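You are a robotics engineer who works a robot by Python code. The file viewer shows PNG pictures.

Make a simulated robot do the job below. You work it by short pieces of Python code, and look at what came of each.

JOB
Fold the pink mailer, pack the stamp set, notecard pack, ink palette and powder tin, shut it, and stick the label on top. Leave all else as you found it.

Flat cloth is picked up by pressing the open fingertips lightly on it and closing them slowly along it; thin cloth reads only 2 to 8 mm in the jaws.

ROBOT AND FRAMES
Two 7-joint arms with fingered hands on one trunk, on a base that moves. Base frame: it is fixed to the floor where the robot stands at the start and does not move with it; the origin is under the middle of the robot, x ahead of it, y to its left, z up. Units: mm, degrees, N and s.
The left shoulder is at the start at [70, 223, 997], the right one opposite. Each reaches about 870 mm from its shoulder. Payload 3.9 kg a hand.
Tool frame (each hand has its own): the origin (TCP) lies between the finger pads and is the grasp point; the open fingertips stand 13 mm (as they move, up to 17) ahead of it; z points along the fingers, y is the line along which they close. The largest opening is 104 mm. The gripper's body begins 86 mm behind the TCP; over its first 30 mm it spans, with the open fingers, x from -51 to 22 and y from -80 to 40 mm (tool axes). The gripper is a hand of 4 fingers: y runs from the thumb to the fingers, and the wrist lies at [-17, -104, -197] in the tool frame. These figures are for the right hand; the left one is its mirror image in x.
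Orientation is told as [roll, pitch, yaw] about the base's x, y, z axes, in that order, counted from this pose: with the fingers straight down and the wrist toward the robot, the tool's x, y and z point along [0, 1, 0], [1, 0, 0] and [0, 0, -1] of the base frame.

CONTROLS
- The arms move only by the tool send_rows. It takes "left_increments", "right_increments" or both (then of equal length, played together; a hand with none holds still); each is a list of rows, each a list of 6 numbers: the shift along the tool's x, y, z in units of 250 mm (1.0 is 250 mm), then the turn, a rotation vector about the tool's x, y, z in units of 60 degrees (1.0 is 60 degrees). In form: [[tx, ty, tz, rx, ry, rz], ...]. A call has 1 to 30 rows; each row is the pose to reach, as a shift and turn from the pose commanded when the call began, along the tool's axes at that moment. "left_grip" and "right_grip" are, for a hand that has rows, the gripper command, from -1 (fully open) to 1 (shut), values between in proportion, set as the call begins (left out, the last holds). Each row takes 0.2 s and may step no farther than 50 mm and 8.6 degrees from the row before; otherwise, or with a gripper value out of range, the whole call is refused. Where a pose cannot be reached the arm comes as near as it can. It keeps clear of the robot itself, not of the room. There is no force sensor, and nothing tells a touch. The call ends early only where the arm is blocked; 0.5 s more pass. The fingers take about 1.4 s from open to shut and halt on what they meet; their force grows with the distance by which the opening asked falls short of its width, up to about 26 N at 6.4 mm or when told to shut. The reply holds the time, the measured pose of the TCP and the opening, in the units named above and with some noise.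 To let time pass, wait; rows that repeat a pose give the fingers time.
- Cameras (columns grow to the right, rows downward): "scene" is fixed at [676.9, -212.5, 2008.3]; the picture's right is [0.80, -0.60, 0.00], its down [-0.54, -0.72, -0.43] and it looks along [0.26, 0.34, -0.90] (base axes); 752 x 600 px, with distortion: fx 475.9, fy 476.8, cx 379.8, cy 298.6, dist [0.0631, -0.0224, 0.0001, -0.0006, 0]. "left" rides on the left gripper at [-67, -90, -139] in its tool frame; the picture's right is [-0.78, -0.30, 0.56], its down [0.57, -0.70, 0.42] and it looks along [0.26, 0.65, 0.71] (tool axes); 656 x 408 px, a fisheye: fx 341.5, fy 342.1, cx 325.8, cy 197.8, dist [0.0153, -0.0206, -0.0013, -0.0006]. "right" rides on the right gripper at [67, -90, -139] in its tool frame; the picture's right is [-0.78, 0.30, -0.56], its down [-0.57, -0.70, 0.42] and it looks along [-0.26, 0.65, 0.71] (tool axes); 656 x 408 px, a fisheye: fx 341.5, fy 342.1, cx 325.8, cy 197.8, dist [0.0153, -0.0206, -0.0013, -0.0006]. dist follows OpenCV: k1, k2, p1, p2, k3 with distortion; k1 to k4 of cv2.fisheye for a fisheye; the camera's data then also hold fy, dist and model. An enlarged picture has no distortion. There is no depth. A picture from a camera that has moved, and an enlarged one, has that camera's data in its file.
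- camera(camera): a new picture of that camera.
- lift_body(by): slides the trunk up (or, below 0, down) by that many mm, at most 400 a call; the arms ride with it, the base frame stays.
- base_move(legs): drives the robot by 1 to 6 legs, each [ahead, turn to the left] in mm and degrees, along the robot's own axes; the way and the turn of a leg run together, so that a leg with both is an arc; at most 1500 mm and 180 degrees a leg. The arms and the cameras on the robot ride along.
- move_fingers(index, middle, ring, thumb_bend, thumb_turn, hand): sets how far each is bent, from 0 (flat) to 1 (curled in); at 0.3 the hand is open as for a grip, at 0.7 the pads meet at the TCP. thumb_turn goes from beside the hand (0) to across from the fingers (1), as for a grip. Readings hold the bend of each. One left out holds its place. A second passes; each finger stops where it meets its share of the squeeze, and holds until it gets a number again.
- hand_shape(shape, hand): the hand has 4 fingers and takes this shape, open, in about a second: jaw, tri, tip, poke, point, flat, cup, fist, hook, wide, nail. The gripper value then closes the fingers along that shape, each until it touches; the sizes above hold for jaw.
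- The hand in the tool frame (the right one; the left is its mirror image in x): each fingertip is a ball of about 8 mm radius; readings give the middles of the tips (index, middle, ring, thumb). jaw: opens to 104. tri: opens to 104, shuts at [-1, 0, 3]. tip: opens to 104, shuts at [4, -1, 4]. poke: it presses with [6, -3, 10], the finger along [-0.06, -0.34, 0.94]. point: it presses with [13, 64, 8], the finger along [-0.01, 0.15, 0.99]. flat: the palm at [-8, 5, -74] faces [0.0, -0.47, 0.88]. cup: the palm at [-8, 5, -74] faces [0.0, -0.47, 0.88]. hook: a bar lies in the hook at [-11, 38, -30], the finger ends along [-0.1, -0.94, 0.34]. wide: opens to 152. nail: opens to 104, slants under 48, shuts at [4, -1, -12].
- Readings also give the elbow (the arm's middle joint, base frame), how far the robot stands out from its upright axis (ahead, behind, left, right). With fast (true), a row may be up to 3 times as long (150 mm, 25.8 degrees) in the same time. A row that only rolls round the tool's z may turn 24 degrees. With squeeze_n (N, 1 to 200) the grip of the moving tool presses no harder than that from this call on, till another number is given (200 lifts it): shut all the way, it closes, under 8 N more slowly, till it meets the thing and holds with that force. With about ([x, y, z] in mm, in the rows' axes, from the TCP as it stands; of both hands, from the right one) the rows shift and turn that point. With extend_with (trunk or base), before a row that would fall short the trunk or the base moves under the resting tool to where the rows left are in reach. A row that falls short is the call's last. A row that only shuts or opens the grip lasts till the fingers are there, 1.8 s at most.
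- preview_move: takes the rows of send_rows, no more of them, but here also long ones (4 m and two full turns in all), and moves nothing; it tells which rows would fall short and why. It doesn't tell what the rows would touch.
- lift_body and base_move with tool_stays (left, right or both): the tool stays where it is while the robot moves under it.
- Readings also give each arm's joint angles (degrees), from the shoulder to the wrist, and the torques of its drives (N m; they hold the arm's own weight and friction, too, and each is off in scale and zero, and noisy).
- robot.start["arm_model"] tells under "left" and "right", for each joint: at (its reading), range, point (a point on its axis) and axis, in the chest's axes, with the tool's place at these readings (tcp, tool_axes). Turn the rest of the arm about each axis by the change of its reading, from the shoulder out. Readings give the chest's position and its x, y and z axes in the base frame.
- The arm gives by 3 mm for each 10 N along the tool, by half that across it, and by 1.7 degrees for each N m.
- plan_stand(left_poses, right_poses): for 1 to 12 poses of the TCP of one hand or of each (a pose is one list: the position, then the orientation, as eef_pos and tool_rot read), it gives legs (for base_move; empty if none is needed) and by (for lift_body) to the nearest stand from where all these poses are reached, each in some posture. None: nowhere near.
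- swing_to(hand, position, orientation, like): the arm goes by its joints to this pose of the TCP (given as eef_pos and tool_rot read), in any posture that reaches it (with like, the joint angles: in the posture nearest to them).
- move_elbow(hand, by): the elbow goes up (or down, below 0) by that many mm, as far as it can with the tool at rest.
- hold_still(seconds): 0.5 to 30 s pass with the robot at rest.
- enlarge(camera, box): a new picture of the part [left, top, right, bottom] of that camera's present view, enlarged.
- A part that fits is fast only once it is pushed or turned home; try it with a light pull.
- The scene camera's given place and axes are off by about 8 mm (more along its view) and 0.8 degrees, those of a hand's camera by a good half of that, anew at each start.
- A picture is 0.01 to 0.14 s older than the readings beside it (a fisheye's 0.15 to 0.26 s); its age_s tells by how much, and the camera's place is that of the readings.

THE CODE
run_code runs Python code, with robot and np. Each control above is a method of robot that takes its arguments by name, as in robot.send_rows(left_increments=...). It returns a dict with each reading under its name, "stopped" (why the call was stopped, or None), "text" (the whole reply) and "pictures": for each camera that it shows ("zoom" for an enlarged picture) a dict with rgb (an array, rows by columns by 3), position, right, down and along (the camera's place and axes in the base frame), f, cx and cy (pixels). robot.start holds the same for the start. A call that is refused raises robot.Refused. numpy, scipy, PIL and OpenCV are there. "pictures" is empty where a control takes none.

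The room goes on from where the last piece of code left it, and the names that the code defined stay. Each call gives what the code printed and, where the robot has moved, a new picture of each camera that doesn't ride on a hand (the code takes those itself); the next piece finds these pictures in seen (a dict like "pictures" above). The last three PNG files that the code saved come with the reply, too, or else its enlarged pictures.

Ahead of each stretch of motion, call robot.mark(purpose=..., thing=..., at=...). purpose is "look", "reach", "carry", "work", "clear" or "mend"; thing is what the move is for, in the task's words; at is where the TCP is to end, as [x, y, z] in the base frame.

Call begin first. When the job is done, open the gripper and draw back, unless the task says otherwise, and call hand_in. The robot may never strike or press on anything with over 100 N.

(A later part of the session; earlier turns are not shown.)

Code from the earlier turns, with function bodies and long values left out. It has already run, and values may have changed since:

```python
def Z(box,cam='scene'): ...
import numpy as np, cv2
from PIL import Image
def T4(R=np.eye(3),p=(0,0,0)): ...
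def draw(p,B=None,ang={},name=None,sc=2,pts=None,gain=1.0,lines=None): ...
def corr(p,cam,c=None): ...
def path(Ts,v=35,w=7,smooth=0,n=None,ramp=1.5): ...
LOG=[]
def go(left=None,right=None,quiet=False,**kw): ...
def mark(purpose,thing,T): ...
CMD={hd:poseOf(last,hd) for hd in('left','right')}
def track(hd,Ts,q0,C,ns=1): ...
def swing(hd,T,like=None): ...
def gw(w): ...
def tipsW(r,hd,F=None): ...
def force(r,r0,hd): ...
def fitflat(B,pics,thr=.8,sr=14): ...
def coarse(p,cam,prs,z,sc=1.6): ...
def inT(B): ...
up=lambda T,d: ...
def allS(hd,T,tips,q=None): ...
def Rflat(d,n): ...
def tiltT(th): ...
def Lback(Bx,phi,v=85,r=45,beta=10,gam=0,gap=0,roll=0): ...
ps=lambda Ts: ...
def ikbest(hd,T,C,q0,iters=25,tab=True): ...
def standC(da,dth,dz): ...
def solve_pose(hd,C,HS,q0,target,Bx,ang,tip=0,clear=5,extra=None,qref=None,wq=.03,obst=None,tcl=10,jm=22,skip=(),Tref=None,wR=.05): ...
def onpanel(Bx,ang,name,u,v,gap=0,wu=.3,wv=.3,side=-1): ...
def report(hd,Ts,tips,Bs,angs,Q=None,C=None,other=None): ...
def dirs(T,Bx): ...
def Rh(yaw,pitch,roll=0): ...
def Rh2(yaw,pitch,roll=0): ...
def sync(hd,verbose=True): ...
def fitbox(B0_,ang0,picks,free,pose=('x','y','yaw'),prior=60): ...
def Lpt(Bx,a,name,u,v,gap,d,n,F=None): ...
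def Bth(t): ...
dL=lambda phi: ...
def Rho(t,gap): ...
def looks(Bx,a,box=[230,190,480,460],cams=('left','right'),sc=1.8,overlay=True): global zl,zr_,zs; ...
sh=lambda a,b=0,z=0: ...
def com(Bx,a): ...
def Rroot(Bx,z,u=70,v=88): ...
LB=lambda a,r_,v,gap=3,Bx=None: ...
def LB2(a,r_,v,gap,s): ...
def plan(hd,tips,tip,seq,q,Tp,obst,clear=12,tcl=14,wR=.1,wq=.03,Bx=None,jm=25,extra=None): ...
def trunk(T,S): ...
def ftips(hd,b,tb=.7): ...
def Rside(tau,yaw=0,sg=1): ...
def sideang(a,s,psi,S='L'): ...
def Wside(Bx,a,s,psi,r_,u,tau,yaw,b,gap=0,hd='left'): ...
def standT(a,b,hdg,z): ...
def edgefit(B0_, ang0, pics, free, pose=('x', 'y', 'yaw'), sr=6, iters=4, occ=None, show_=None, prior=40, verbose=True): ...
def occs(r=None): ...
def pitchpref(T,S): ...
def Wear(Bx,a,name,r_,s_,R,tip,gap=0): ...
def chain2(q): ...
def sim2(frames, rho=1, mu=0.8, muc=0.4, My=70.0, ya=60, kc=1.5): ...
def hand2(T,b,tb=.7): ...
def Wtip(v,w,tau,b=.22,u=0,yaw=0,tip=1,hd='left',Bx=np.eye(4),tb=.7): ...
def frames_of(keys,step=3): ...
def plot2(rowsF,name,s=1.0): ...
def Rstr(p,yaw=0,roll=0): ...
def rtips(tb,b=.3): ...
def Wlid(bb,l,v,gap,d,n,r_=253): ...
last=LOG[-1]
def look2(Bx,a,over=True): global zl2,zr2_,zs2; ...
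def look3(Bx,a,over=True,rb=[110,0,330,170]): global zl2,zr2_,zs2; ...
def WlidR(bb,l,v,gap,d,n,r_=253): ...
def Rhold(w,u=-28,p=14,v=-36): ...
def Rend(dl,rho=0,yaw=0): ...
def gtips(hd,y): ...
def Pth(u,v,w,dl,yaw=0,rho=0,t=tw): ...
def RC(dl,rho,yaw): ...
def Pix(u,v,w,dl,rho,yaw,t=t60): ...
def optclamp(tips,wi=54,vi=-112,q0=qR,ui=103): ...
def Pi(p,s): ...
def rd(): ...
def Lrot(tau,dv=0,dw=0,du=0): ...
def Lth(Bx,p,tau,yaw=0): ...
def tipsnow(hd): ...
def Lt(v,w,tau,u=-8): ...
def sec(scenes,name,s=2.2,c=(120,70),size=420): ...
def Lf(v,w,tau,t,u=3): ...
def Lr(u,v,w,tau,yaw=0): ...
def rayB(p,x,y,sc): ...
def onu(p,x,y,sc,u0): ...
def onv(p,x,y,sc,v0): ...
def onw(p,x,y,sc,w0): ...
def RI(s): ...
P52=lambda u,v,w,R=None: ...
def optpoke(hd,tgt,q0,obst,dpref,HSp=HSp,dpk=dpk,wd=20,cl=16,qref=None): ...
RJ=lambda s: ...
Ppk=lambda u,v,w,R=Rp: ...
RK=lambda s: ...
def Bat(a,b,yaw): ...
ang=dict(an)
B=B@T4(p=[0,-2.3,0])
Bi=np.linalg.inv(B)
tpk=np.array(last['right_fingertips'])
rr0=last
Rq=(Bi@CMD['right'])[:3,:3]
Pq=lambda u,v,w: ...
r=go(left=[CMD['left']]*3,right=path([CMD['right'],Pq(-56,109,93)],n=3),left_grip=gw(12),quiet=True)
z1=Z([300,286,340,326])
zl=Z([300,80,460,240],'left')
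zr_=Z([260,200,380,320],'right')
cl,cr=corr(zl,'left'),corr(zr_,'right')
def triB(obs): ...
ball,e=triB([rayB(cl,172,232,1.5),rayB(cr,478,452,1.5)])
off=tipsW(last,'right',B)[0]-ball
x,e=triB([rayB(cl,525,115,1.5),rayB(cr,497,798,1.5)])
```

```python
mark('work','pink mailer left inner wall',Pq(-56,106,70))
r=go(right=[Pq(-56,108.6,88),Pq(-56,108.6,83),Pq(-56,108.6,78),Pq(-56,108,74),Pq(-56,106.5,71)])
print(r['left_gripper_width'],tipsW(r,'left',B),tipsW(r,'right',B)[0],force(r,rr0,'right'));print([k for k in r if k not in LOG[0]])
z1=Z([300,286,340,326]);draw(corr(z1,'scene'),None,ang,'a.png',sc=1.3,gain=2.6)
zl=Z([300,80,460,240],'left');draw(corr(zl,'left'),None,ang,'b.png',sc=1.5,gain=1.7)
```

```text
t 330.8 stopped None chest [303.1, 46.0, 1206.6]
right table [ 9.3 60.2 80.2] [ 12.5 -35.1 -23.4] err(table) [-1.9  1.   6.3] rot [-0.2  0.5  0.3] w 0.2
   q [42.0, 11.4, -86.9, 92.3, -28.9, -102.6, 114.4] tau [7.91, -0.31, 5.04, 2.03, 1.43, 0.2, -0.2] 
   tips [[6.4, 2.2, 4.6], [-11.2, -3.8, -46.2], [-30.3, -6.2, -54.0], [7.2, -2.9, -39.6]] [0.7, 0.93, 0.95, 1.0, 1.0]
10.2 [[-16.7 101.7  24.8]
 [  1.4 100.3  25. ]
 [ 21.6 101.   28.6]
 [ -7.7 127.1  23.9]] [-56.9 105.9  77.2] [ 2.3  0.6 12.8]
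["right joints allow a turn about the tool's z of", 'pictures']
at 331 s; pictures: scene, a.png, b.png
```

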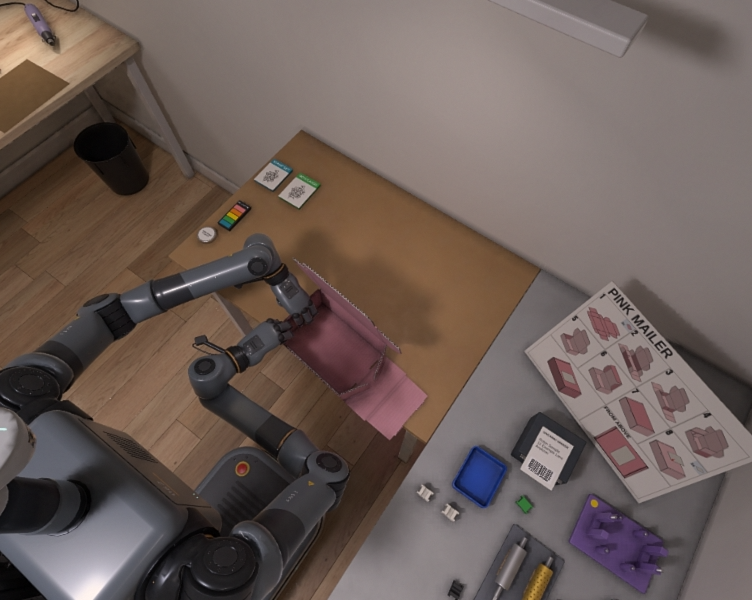

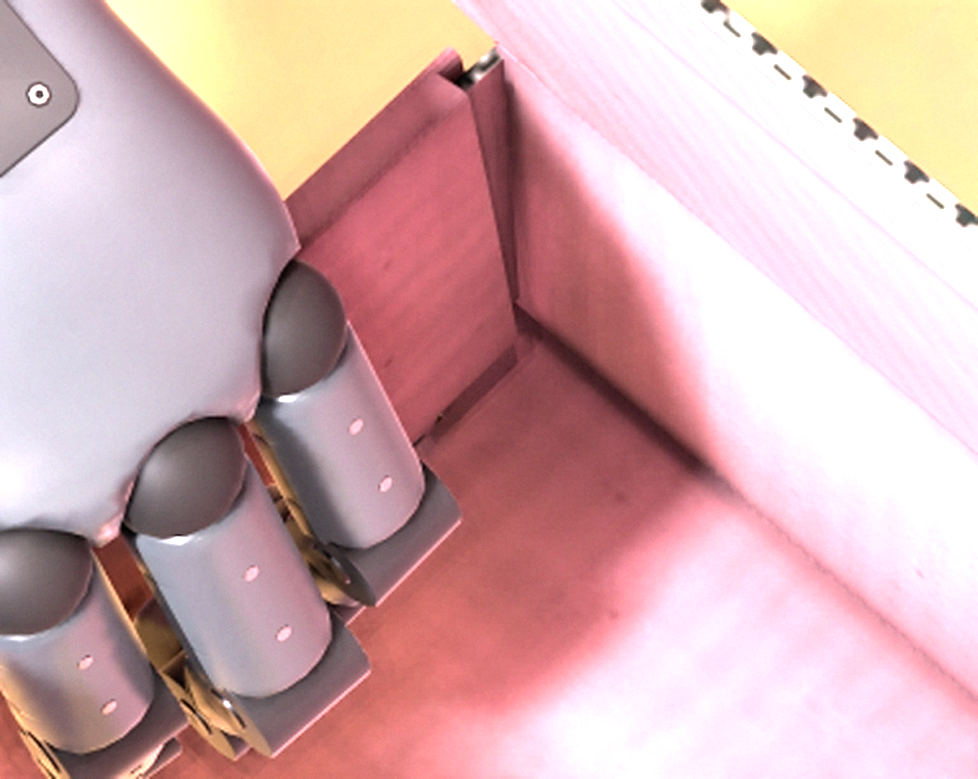

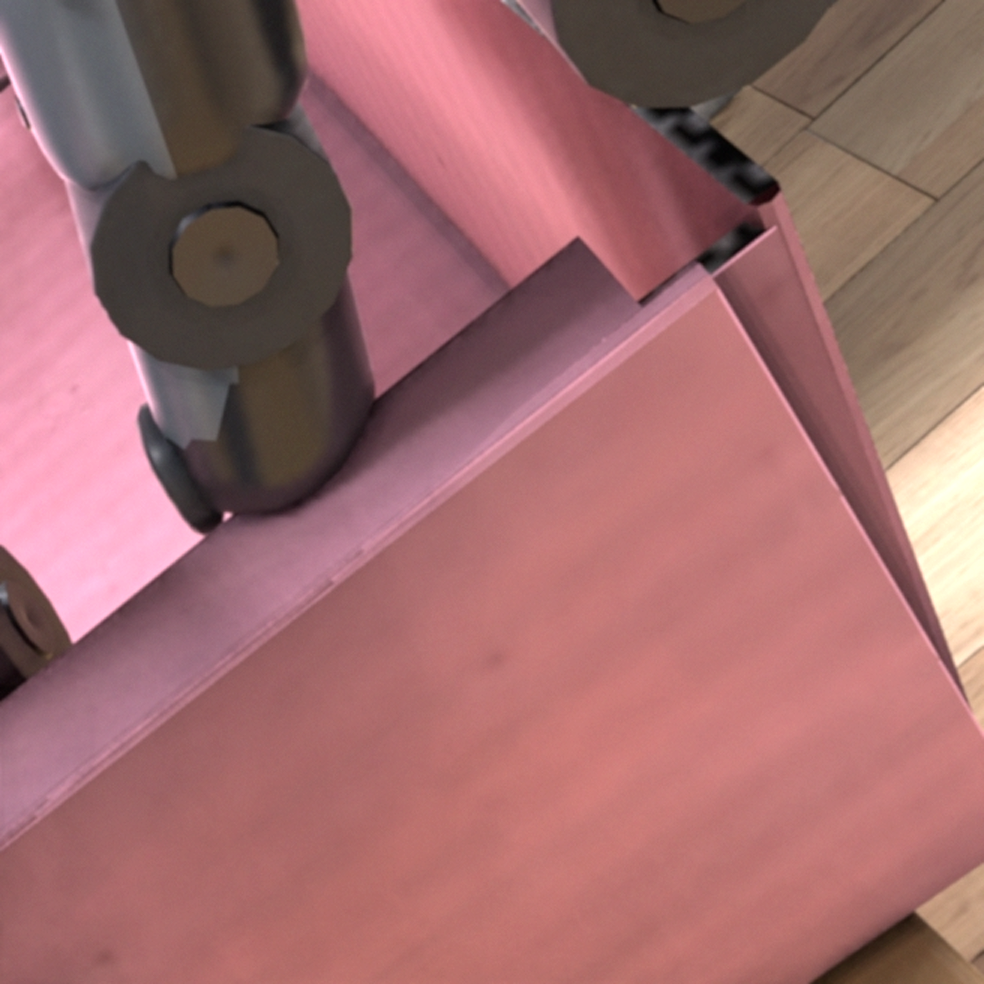

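```python
cl=corr(zl,'left')
def strip(cl,pi,po,sc):
    a_=onu(cl,*pi,sc,-76);b_=onu(cl,*po,sc,-76);d=a_-b_;print(a_,b_,'phi',np.degrees(np.arctan2(d[2],-d[1])).round(1),'len',np.linalg.norm(d).round(1))
strip(cl,(578,237),(640,303),1.5)
zr_=Z([260,200,380,320],'right');draw(corr(zr_,'right'),None,ang,'c.png',sc=1.5,gain=1.7)
z1=Z([285,305,325,345]);draw(corr(z1,'scene'),None,ang,'a.png',sc=1.3,gain=2.2)
```

```text
[-76.  134.4  96. ] [-76.  140.4  95.6] phi 3.9 len 6.0
at 331 s; pictures: c.png, a.png
```

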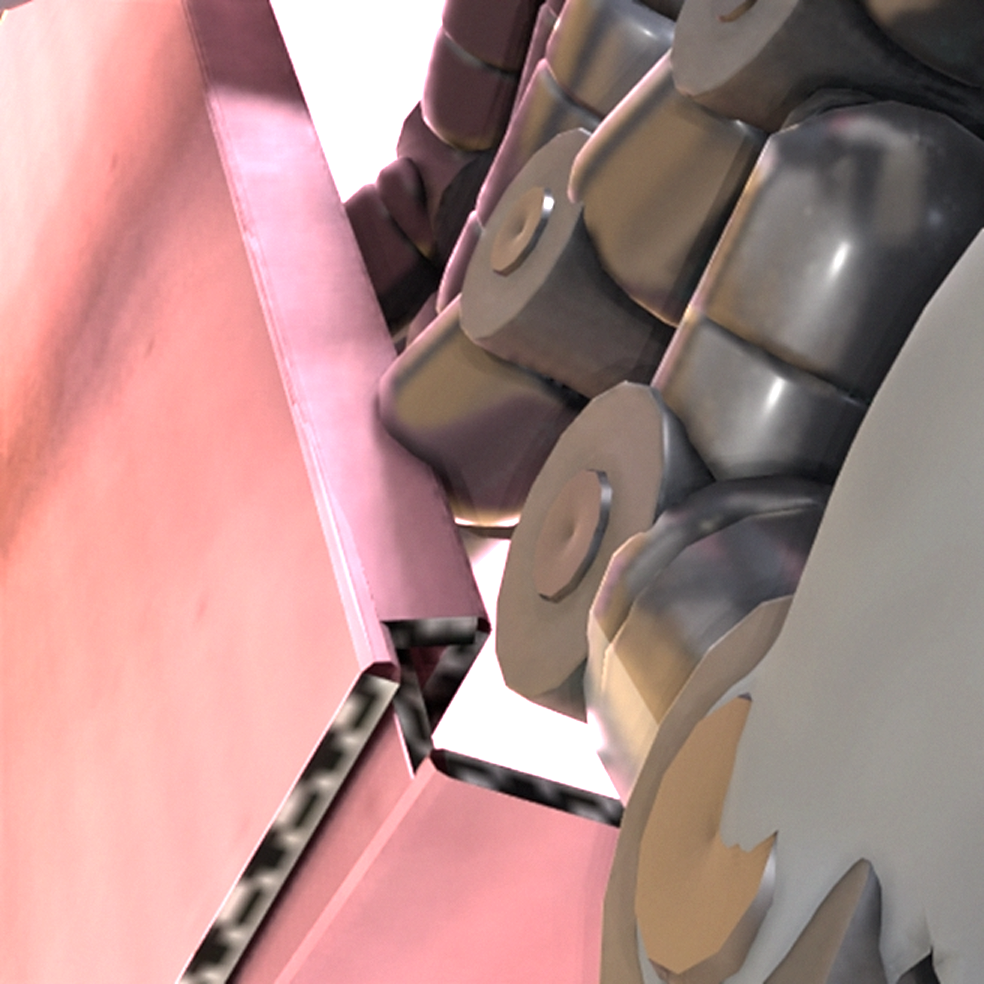

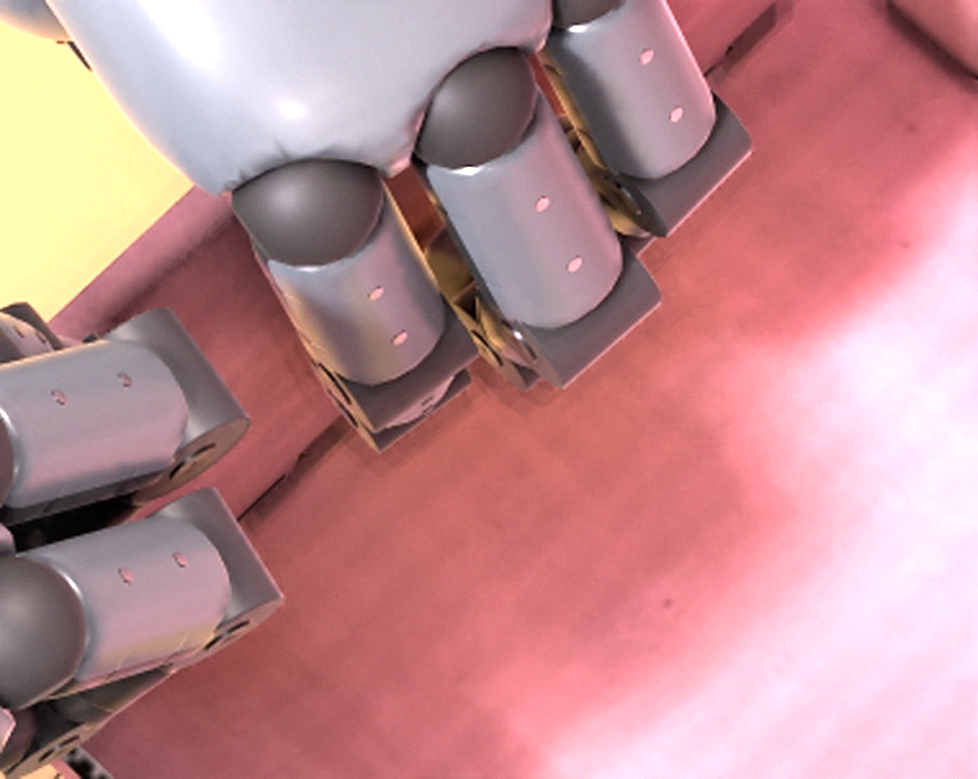

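```python
r=go(left=[CMD['left']]*3,right=[Pq(-56,106.5,70),Pq(-56,106.3,68),Pq(-56,106.3,68)],left_grip=1,quiet=True)
print(r['left_gripper_width'],tipsW(r,'left',B),tipsW(r,'right',B)[0],force(r,rr0,'right'));print([k for k in r if k not in LOG[0]]);print(r['text'][:120])
z1=Z([288,295,332,339]);draw(corr(z1,'scene'),None,ang,'a.png',sc=1.6,gain=2.4)
zl=Z([300,80,460,240],'left');draw(corr(zl,'left'),None,ang,'b.png',sc=1.5,gain=1.7)
zr_=Z([260,200,380,320],'right');draw(corr(zr_,'right'),None,ang,'c.png',sc=1.5,gain=1.7)
```

```text
5.9 [[-15.5 105.1  24.7]
 [  3.2 104.   25.3]
 [ 22.8 103.   28.2]
 [ -6.6 123.9  24.6]] [-59.3 104.4  68.9] [ 1.7 -1.   2.4]
["left joints allow a turn about the tool's z of", "right joints allow a turn about the tool's z of", 'pictures']
t: 332.0
left_eef_pos: [804.4, 304.5, 829.0]
left_tool_rot: [0.0, -4.3, -82.3]
left_gripper_width: 5.9
left_shape: jaw
l
at 332 s; pictures: scene, a.png, b.png, c.png
```

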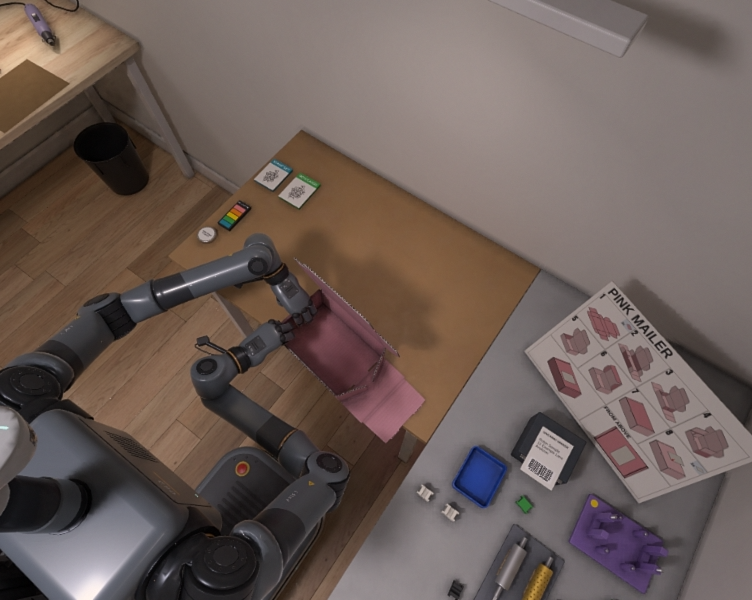

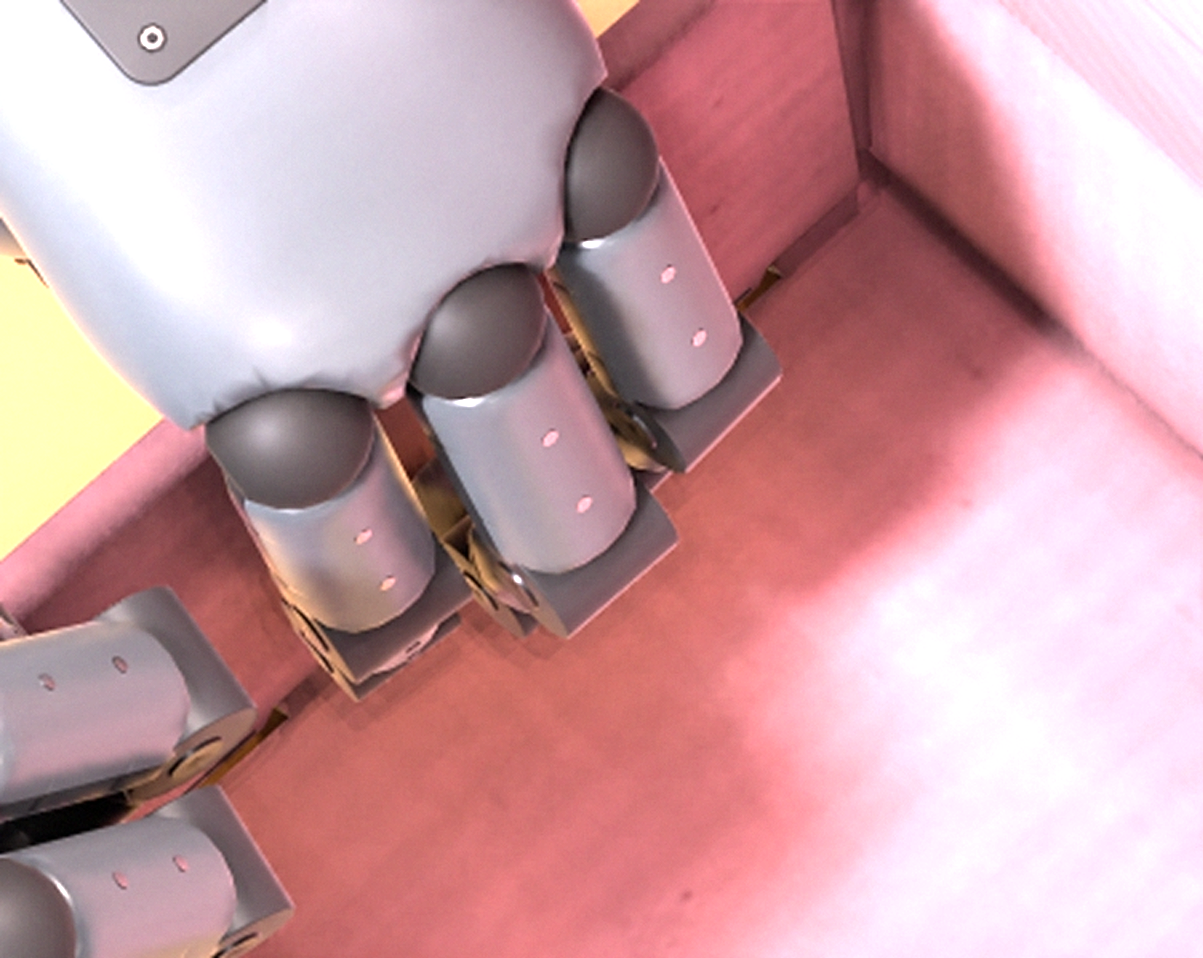

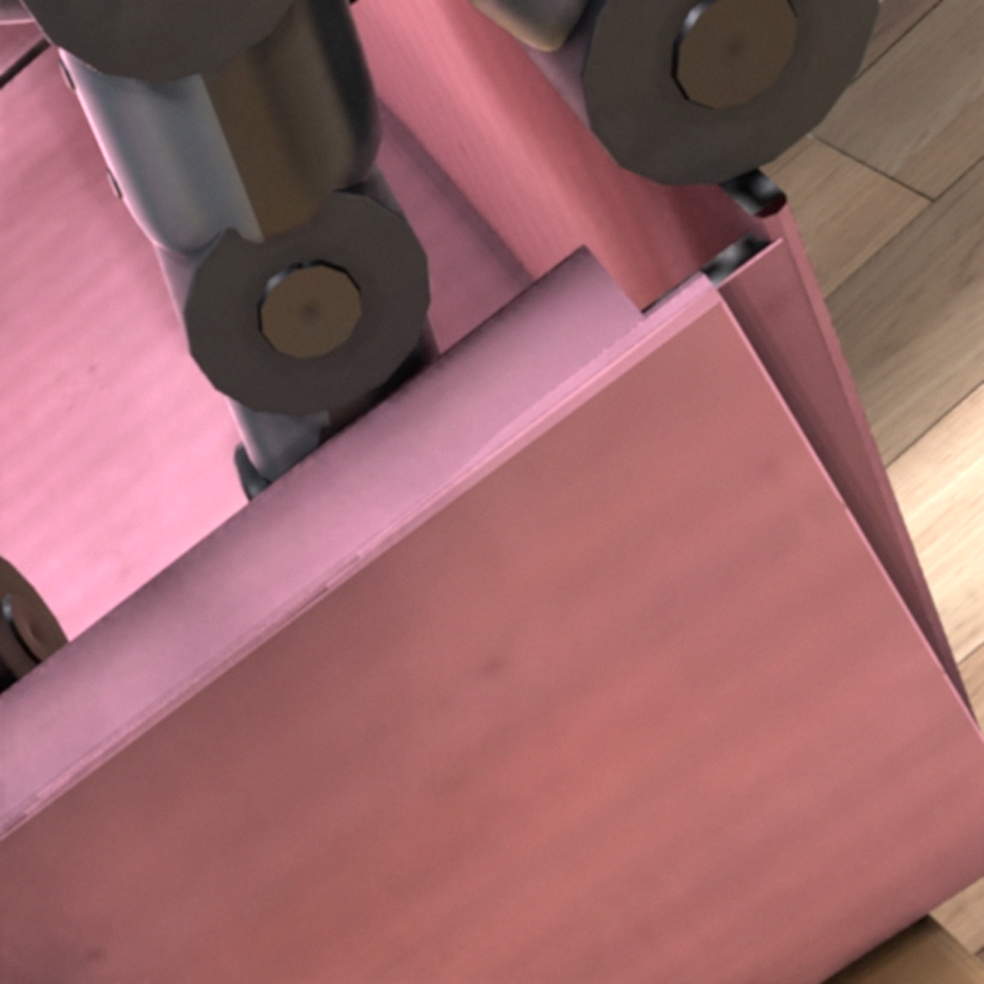

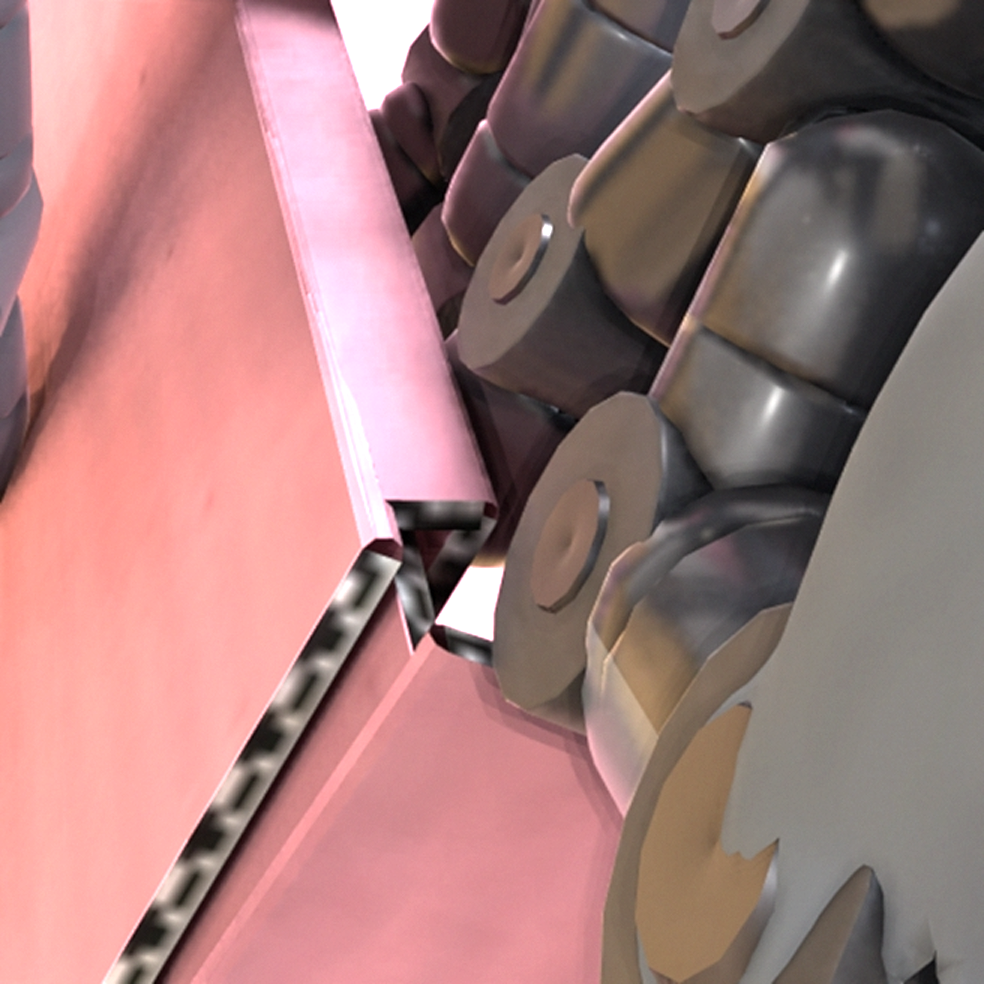

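```python
r=go(right=[Pq(-56,103.5,78),Pq(-56,107,88),Pq(-56,112.3,87),Pq(-56,112.3,80),Pq(-56,111.8,75),Pq(-56,110.8,71)],quiet=True)
print(r['left_gripper_width'],tipsW(r,'left',B),tipsW(r,'right',B)[0],force(r,rr0,'right'));print([k for k in r if k not in LOG[0]])
z1=Z([288,295,332,339]);draw(corr(z1,'scene'),None,ang,'a.png',sc=1.6,gain=2.4)
zl=Z([300,80,460,240],'left');draw(corr(zl,'left'),None,ang,'b.png',sc=1.5,gain=1.7)
zr_=Z([260,200,380,320],'right');draw(corr(zr_,'right'),None,ang,'c.png',sc=1.5,gain=1.7)
```

```text
5.7 [[-16.4 103.6  24.7]
 [  2.7 103.5  26.2]
 [ 22.3 102.6  29.2]
 [ -7.6 123.7  25.8]] [-58.1 112.2  80.4] [ 2.4  2.1 17.1]
["right joints allow a turn about the tool's z of", 'pictures']
at 334 s; pictures: scene, a.png, b.png, c.png
```

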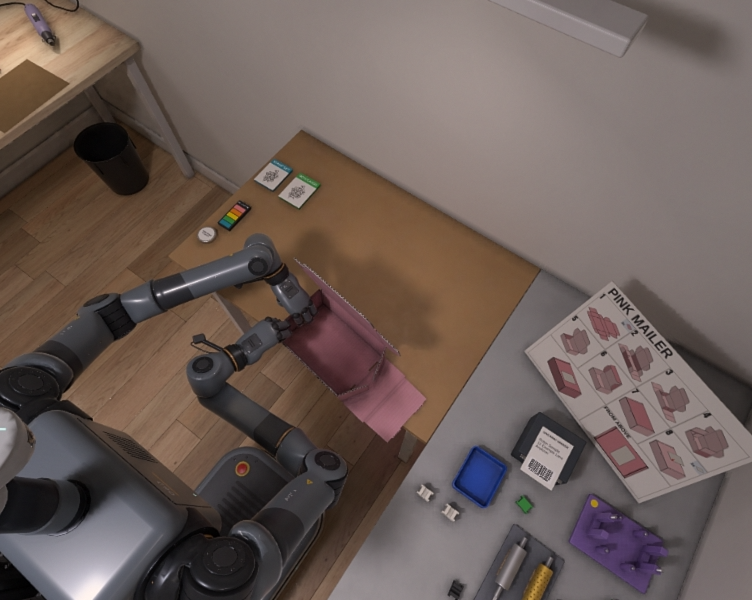

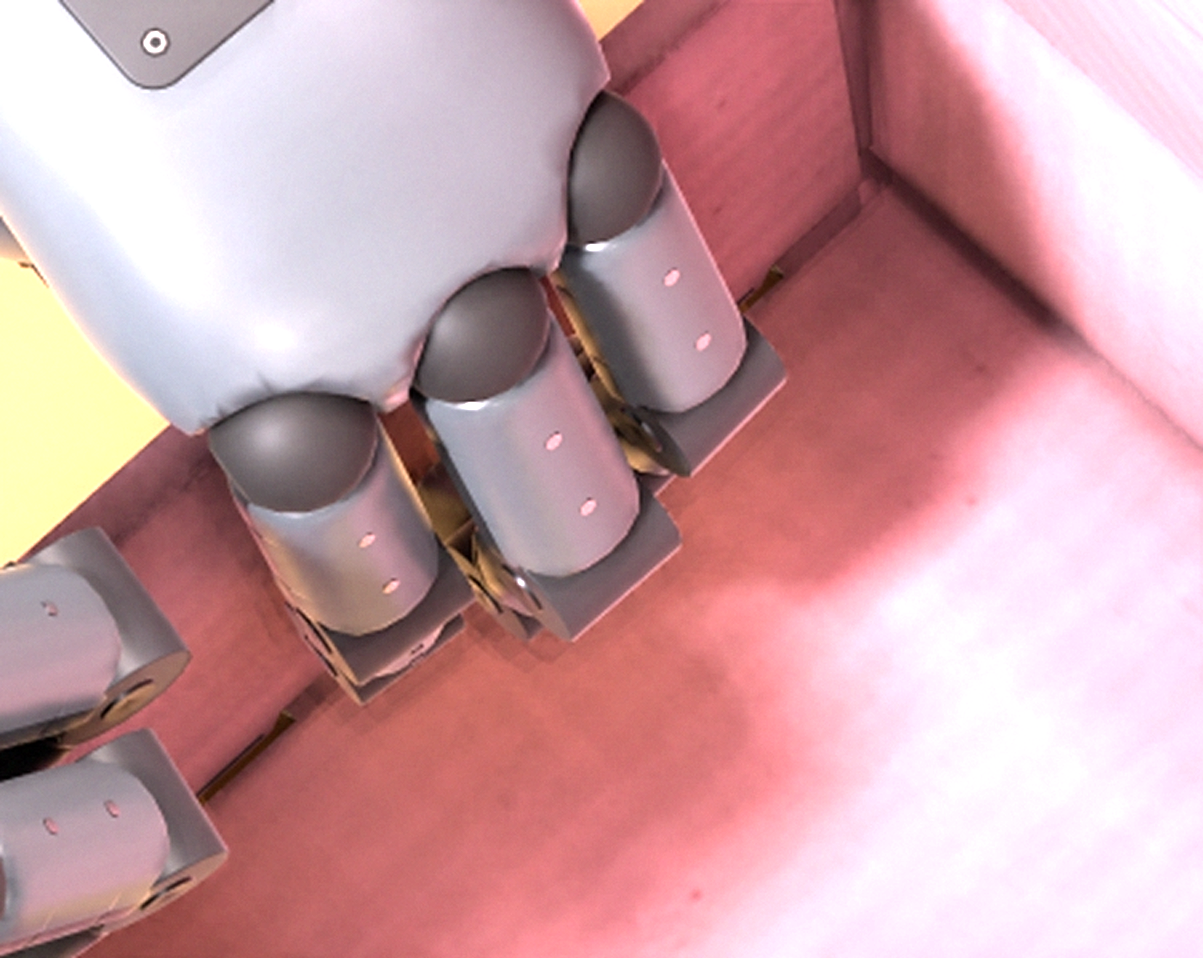

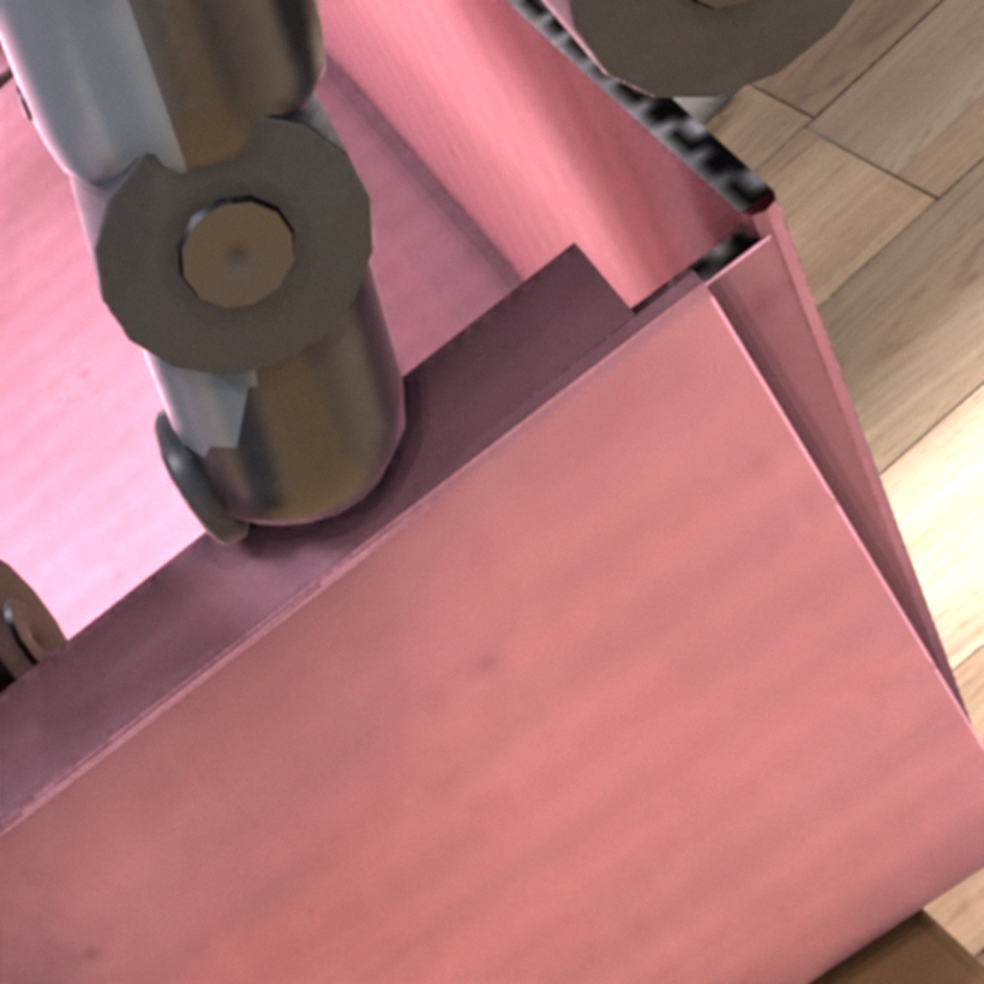

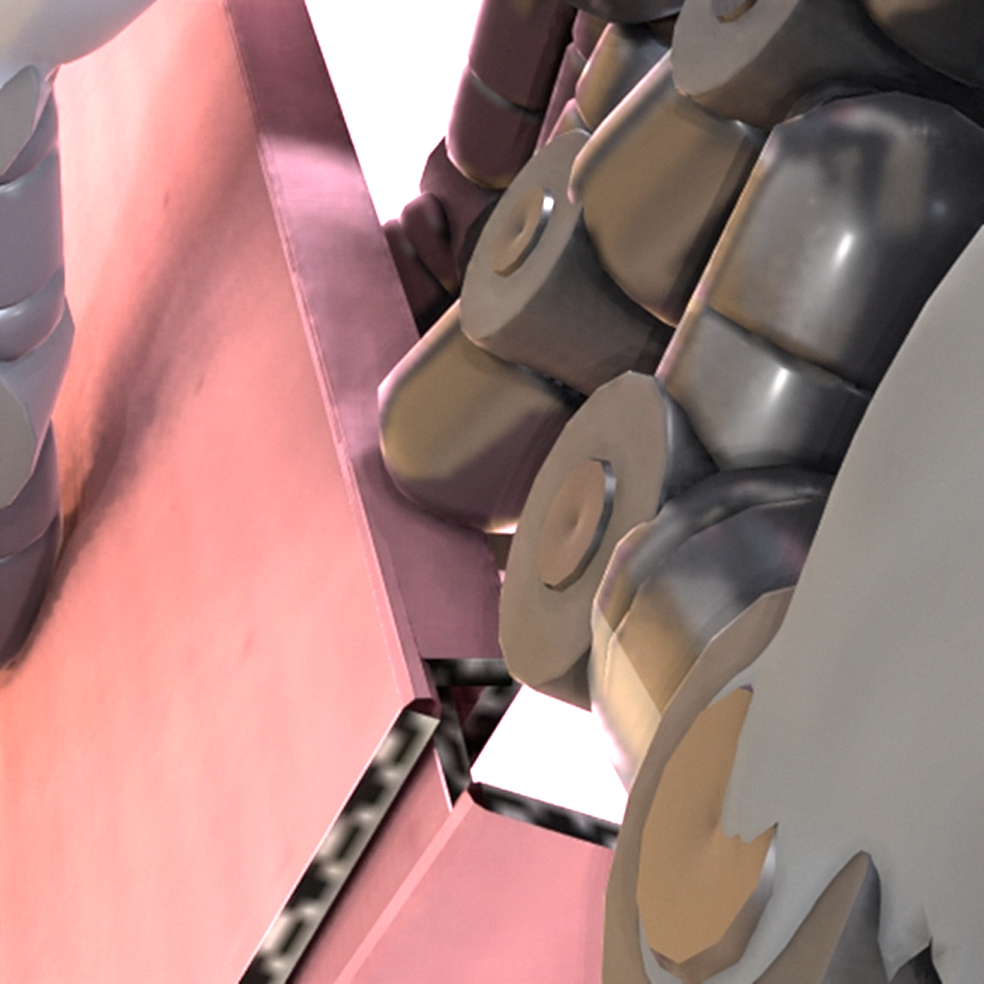

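```python
mark('clear','pink mailer left inner wall',Pq(-62,100,106))
r=go(left=[CMD['left']]*2,left_grip=gw(22),quiet=True)
z1=Z([288,295,332,339]);draw(corr(z1,'scene'),None,ang,'c.png',sc=1.6,gain=2.4)
r=go(right=path([CMD['right'],Pq(-57,111,90),Pq(-62,102,104)],n=3),quiet=True)
print(r['left_gripper_width'],tipsW(r,'left',B));print([k for k in r if k not in LOG[0]])
z1=Z([288,295,332,339]);draw(corr(z1,'scene'),None,ang,'a.png',sc=1.6,gain=2.4)
zl=Z([300,80,460,240],'left');draw(corr(zl,'left'),None,ang,'b.png',sc=1.5,gain=1.7)
```

```text
23.4 [[-15.   94.6  25.2]
 [  4.5  93.5  25.4]
 [ 24.1  93.4  28. ]
 [ -4.8 133.1  23.4]]
["right joints allow a turn about the tool's z of", 'pictures']
at 337 s; pictures: scene, c.png, a.png, b.png
```

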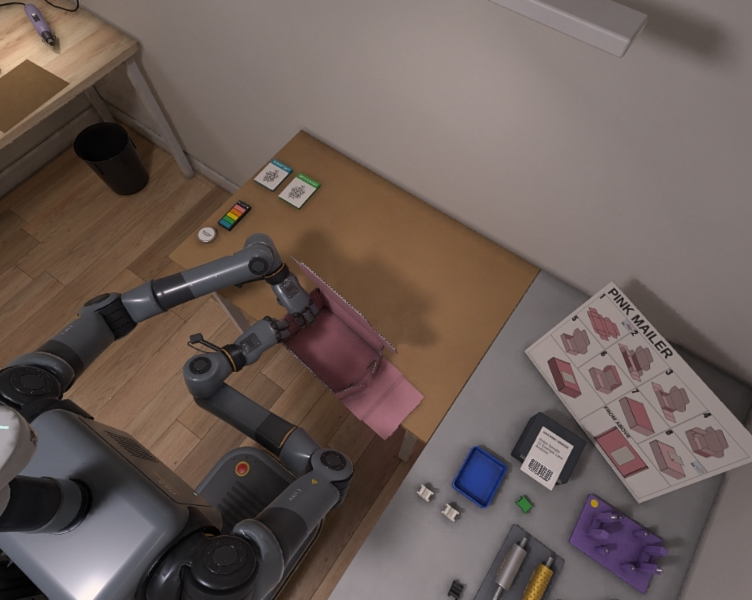

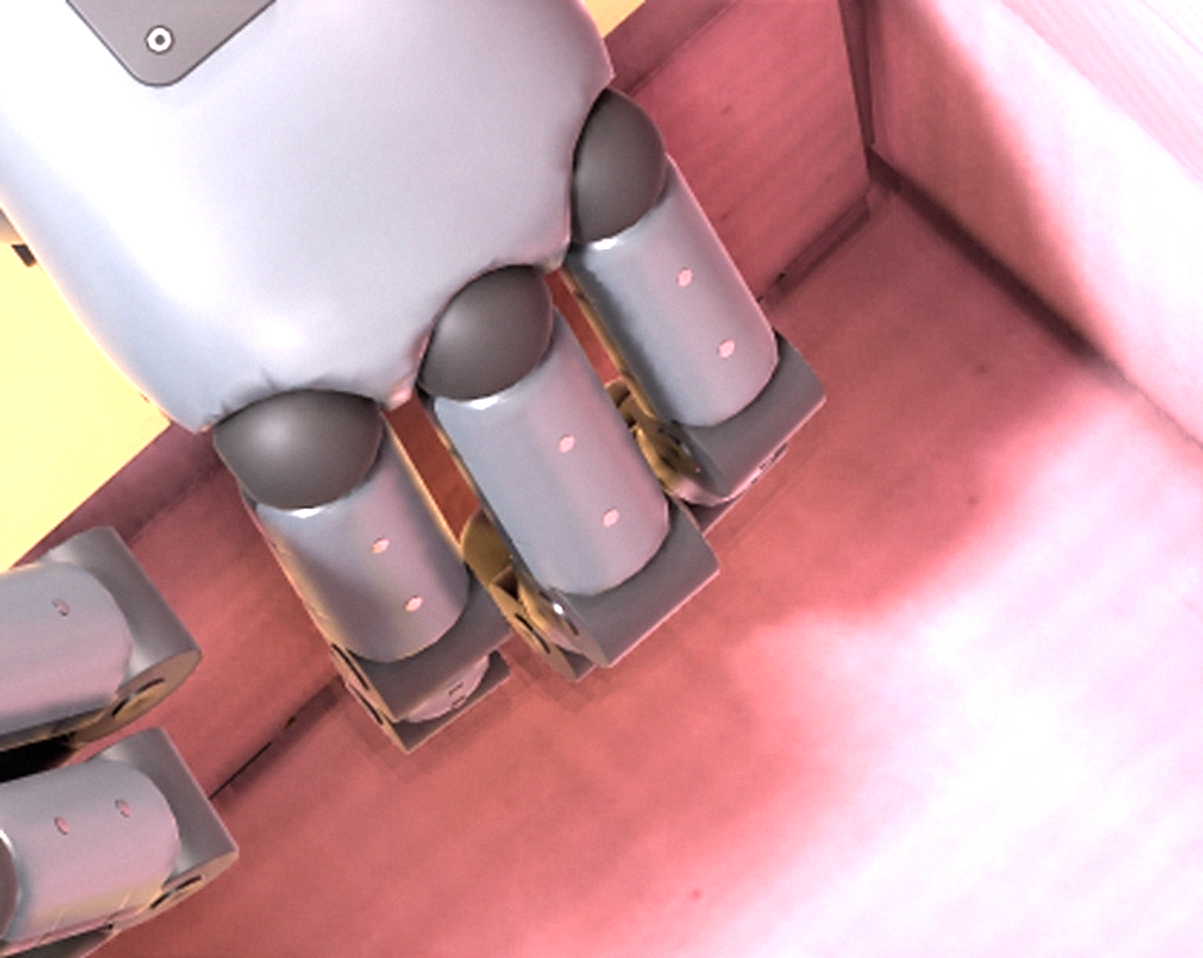

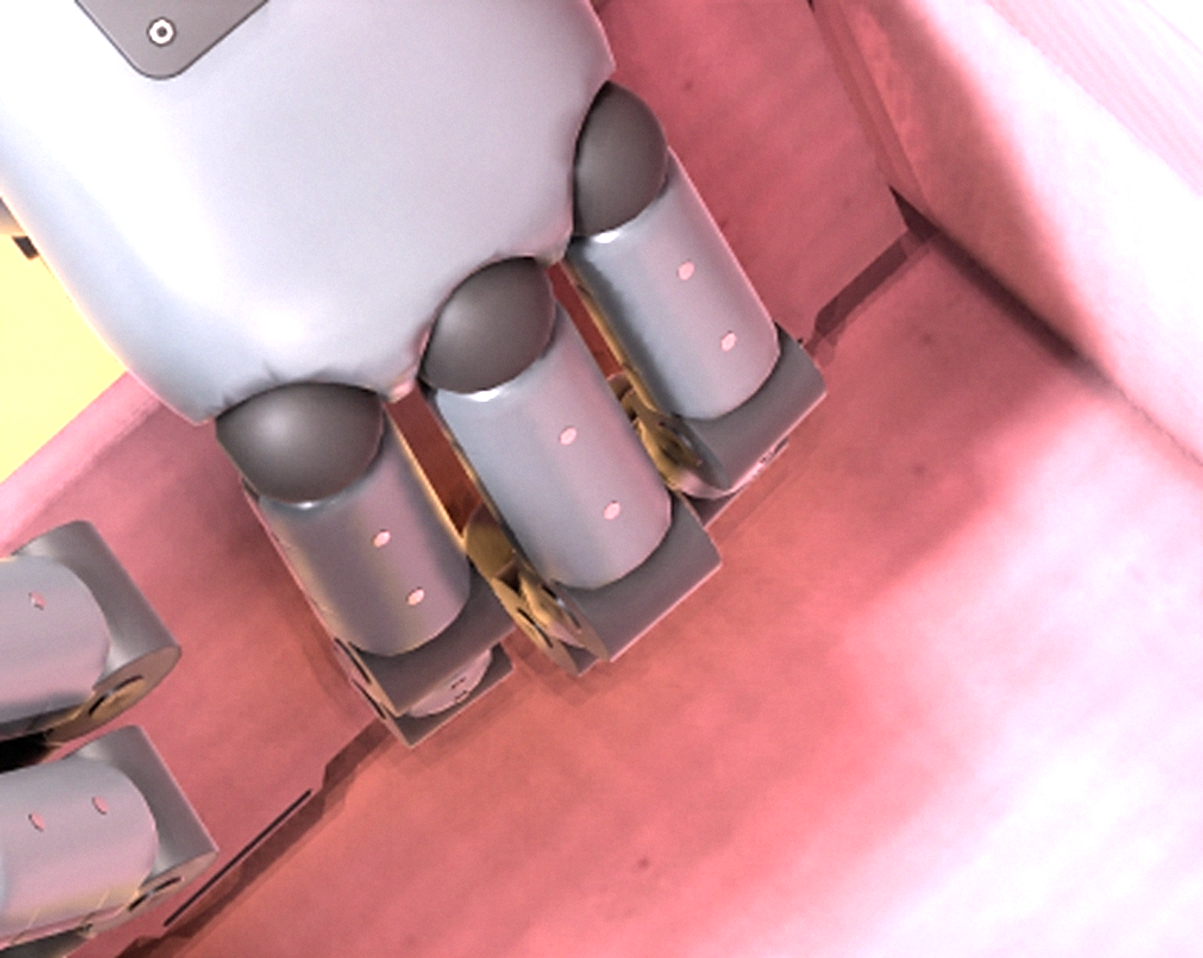

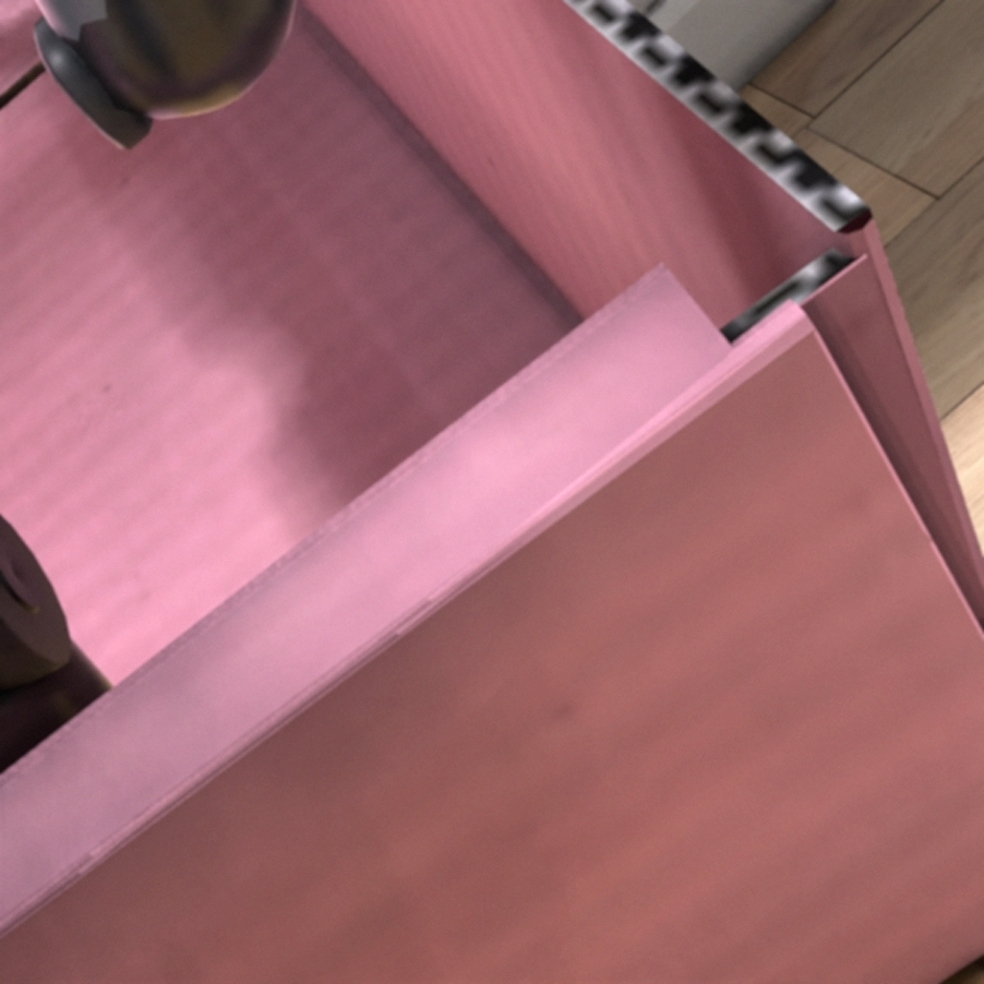

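```python
zs=Z([230,220,470,450])
Bn,an=edgefit(B@T4(p=[-2,2,0]),ang,[(zs,'scene')],['lid'],sr=8,occ=occs())[:2]
print(inT(B),inT(Bn),(Bi@Bn)[:3,3])
print(Rq.round(2))
for y in (-25,-32,-38,-44): print(y,Rq@(np.array([0,y,2.5])-tpk[0]))
for r_ in LOG:
    if r_.get('right_shape')=='fingers' and 240<r_['t']<259: print(r_['t'],r_['right_bend'][3:],r_['right_fingertips'][3])
print(last['right_bend'],last['right_fingertips'])
```

```text
[131] med 0.75 {'x': (-1.2, 1.1), 'y': (5.3, 0.8), 'yaw': (-0.7, 0.3), 'lid': (15.0, 0.3)}
(array([ 59.2, -46.5,   1.7]), array([ 0.,  0., -7.])) (array([ 56.9, -38.9,   1.7]), array([ 0. ,  0. , -7.7])) [-3.2  7.3  0. ]
[[ 0.2  0.8  0.6]
 [ 1.  -0.2  0. ]
 [ 0.2  0.6 -0.8]]
-25 [-22.6  -1.5 -15.1]
-32 [-28.1   0.1 -19.1]
-38 [-32.8   1.5 -22.6]
-44 [-37.5   2.8 -26. ]
242.8 [0.59, 0.98] [2.8, -38.3, 3.0]
244.8 [0.58, 0.98] [2.8, -38.3, 3.0]
248.9 [0.58, 0.98] [2.8, -38.3, 3.0]
253.5 [0.57, 0.98] [2.8, -38.3, 3.0]
254.8 [0.84, 0.98] [7.4, -7.5, -2.2]
256.7 [0.8, 0.98] [9.6, 5.7, -4.5]
258.6 [0.8, 0.98] [9.2, 4.6, -5.1]
[0.71, 0.93, 0.95, 1.0, 1.0] [[7.5, 0.0, 3.2], [-11.2, -3.8, -46.2], [-30.3, -6.2, -54.0], [7.2, -3.9, -39.9]]
at 337 s; pictures: 563_zoom.png
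```

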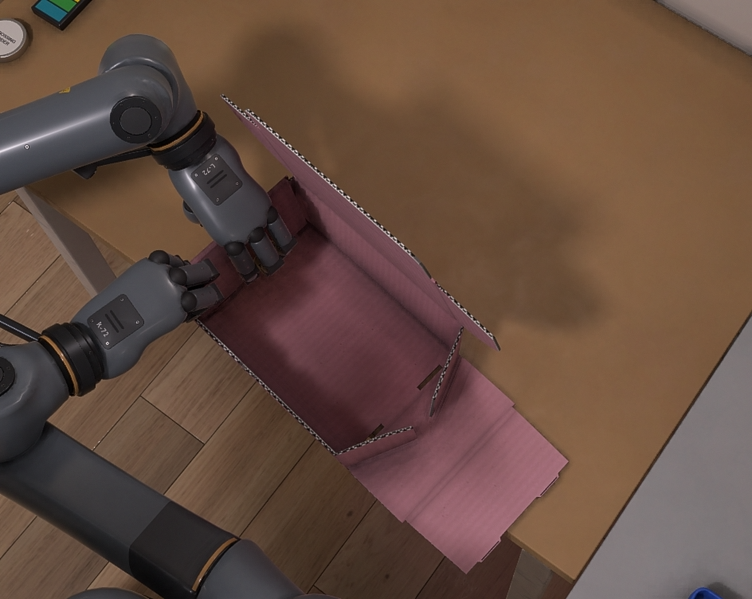

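```python
print(ang)
zs=Z([200,230,440,420],'scene')
Image.fromarray(zs['rgb']).save('a.png')
pl=robot.camera(camera='left')['pictures']['left'];pr=robot.camera(camera='right')['pictures']['right']
Image.fromarray(pl['rgb']).resize((1312,816),Image.LANCZOS).save('b.png')
Image.fromarray(pr['rgb']).resize((1312,816),Image.LANCZOS).save('c.png')
```

```text
{'B': 86, 'lid': 16, 'eBL': 90, 'eBR': 66, 'F': 86, 'eFL': 90, 'eFR': 62, 'sL': 90, 'rL': 64, 'iL': 116, 'T': np.float64(0.48904197308739783), 'sR': 0, 'fR': 0, 'fL': 0}
at 337 s; pictures: a.png, b.png, c.png
```

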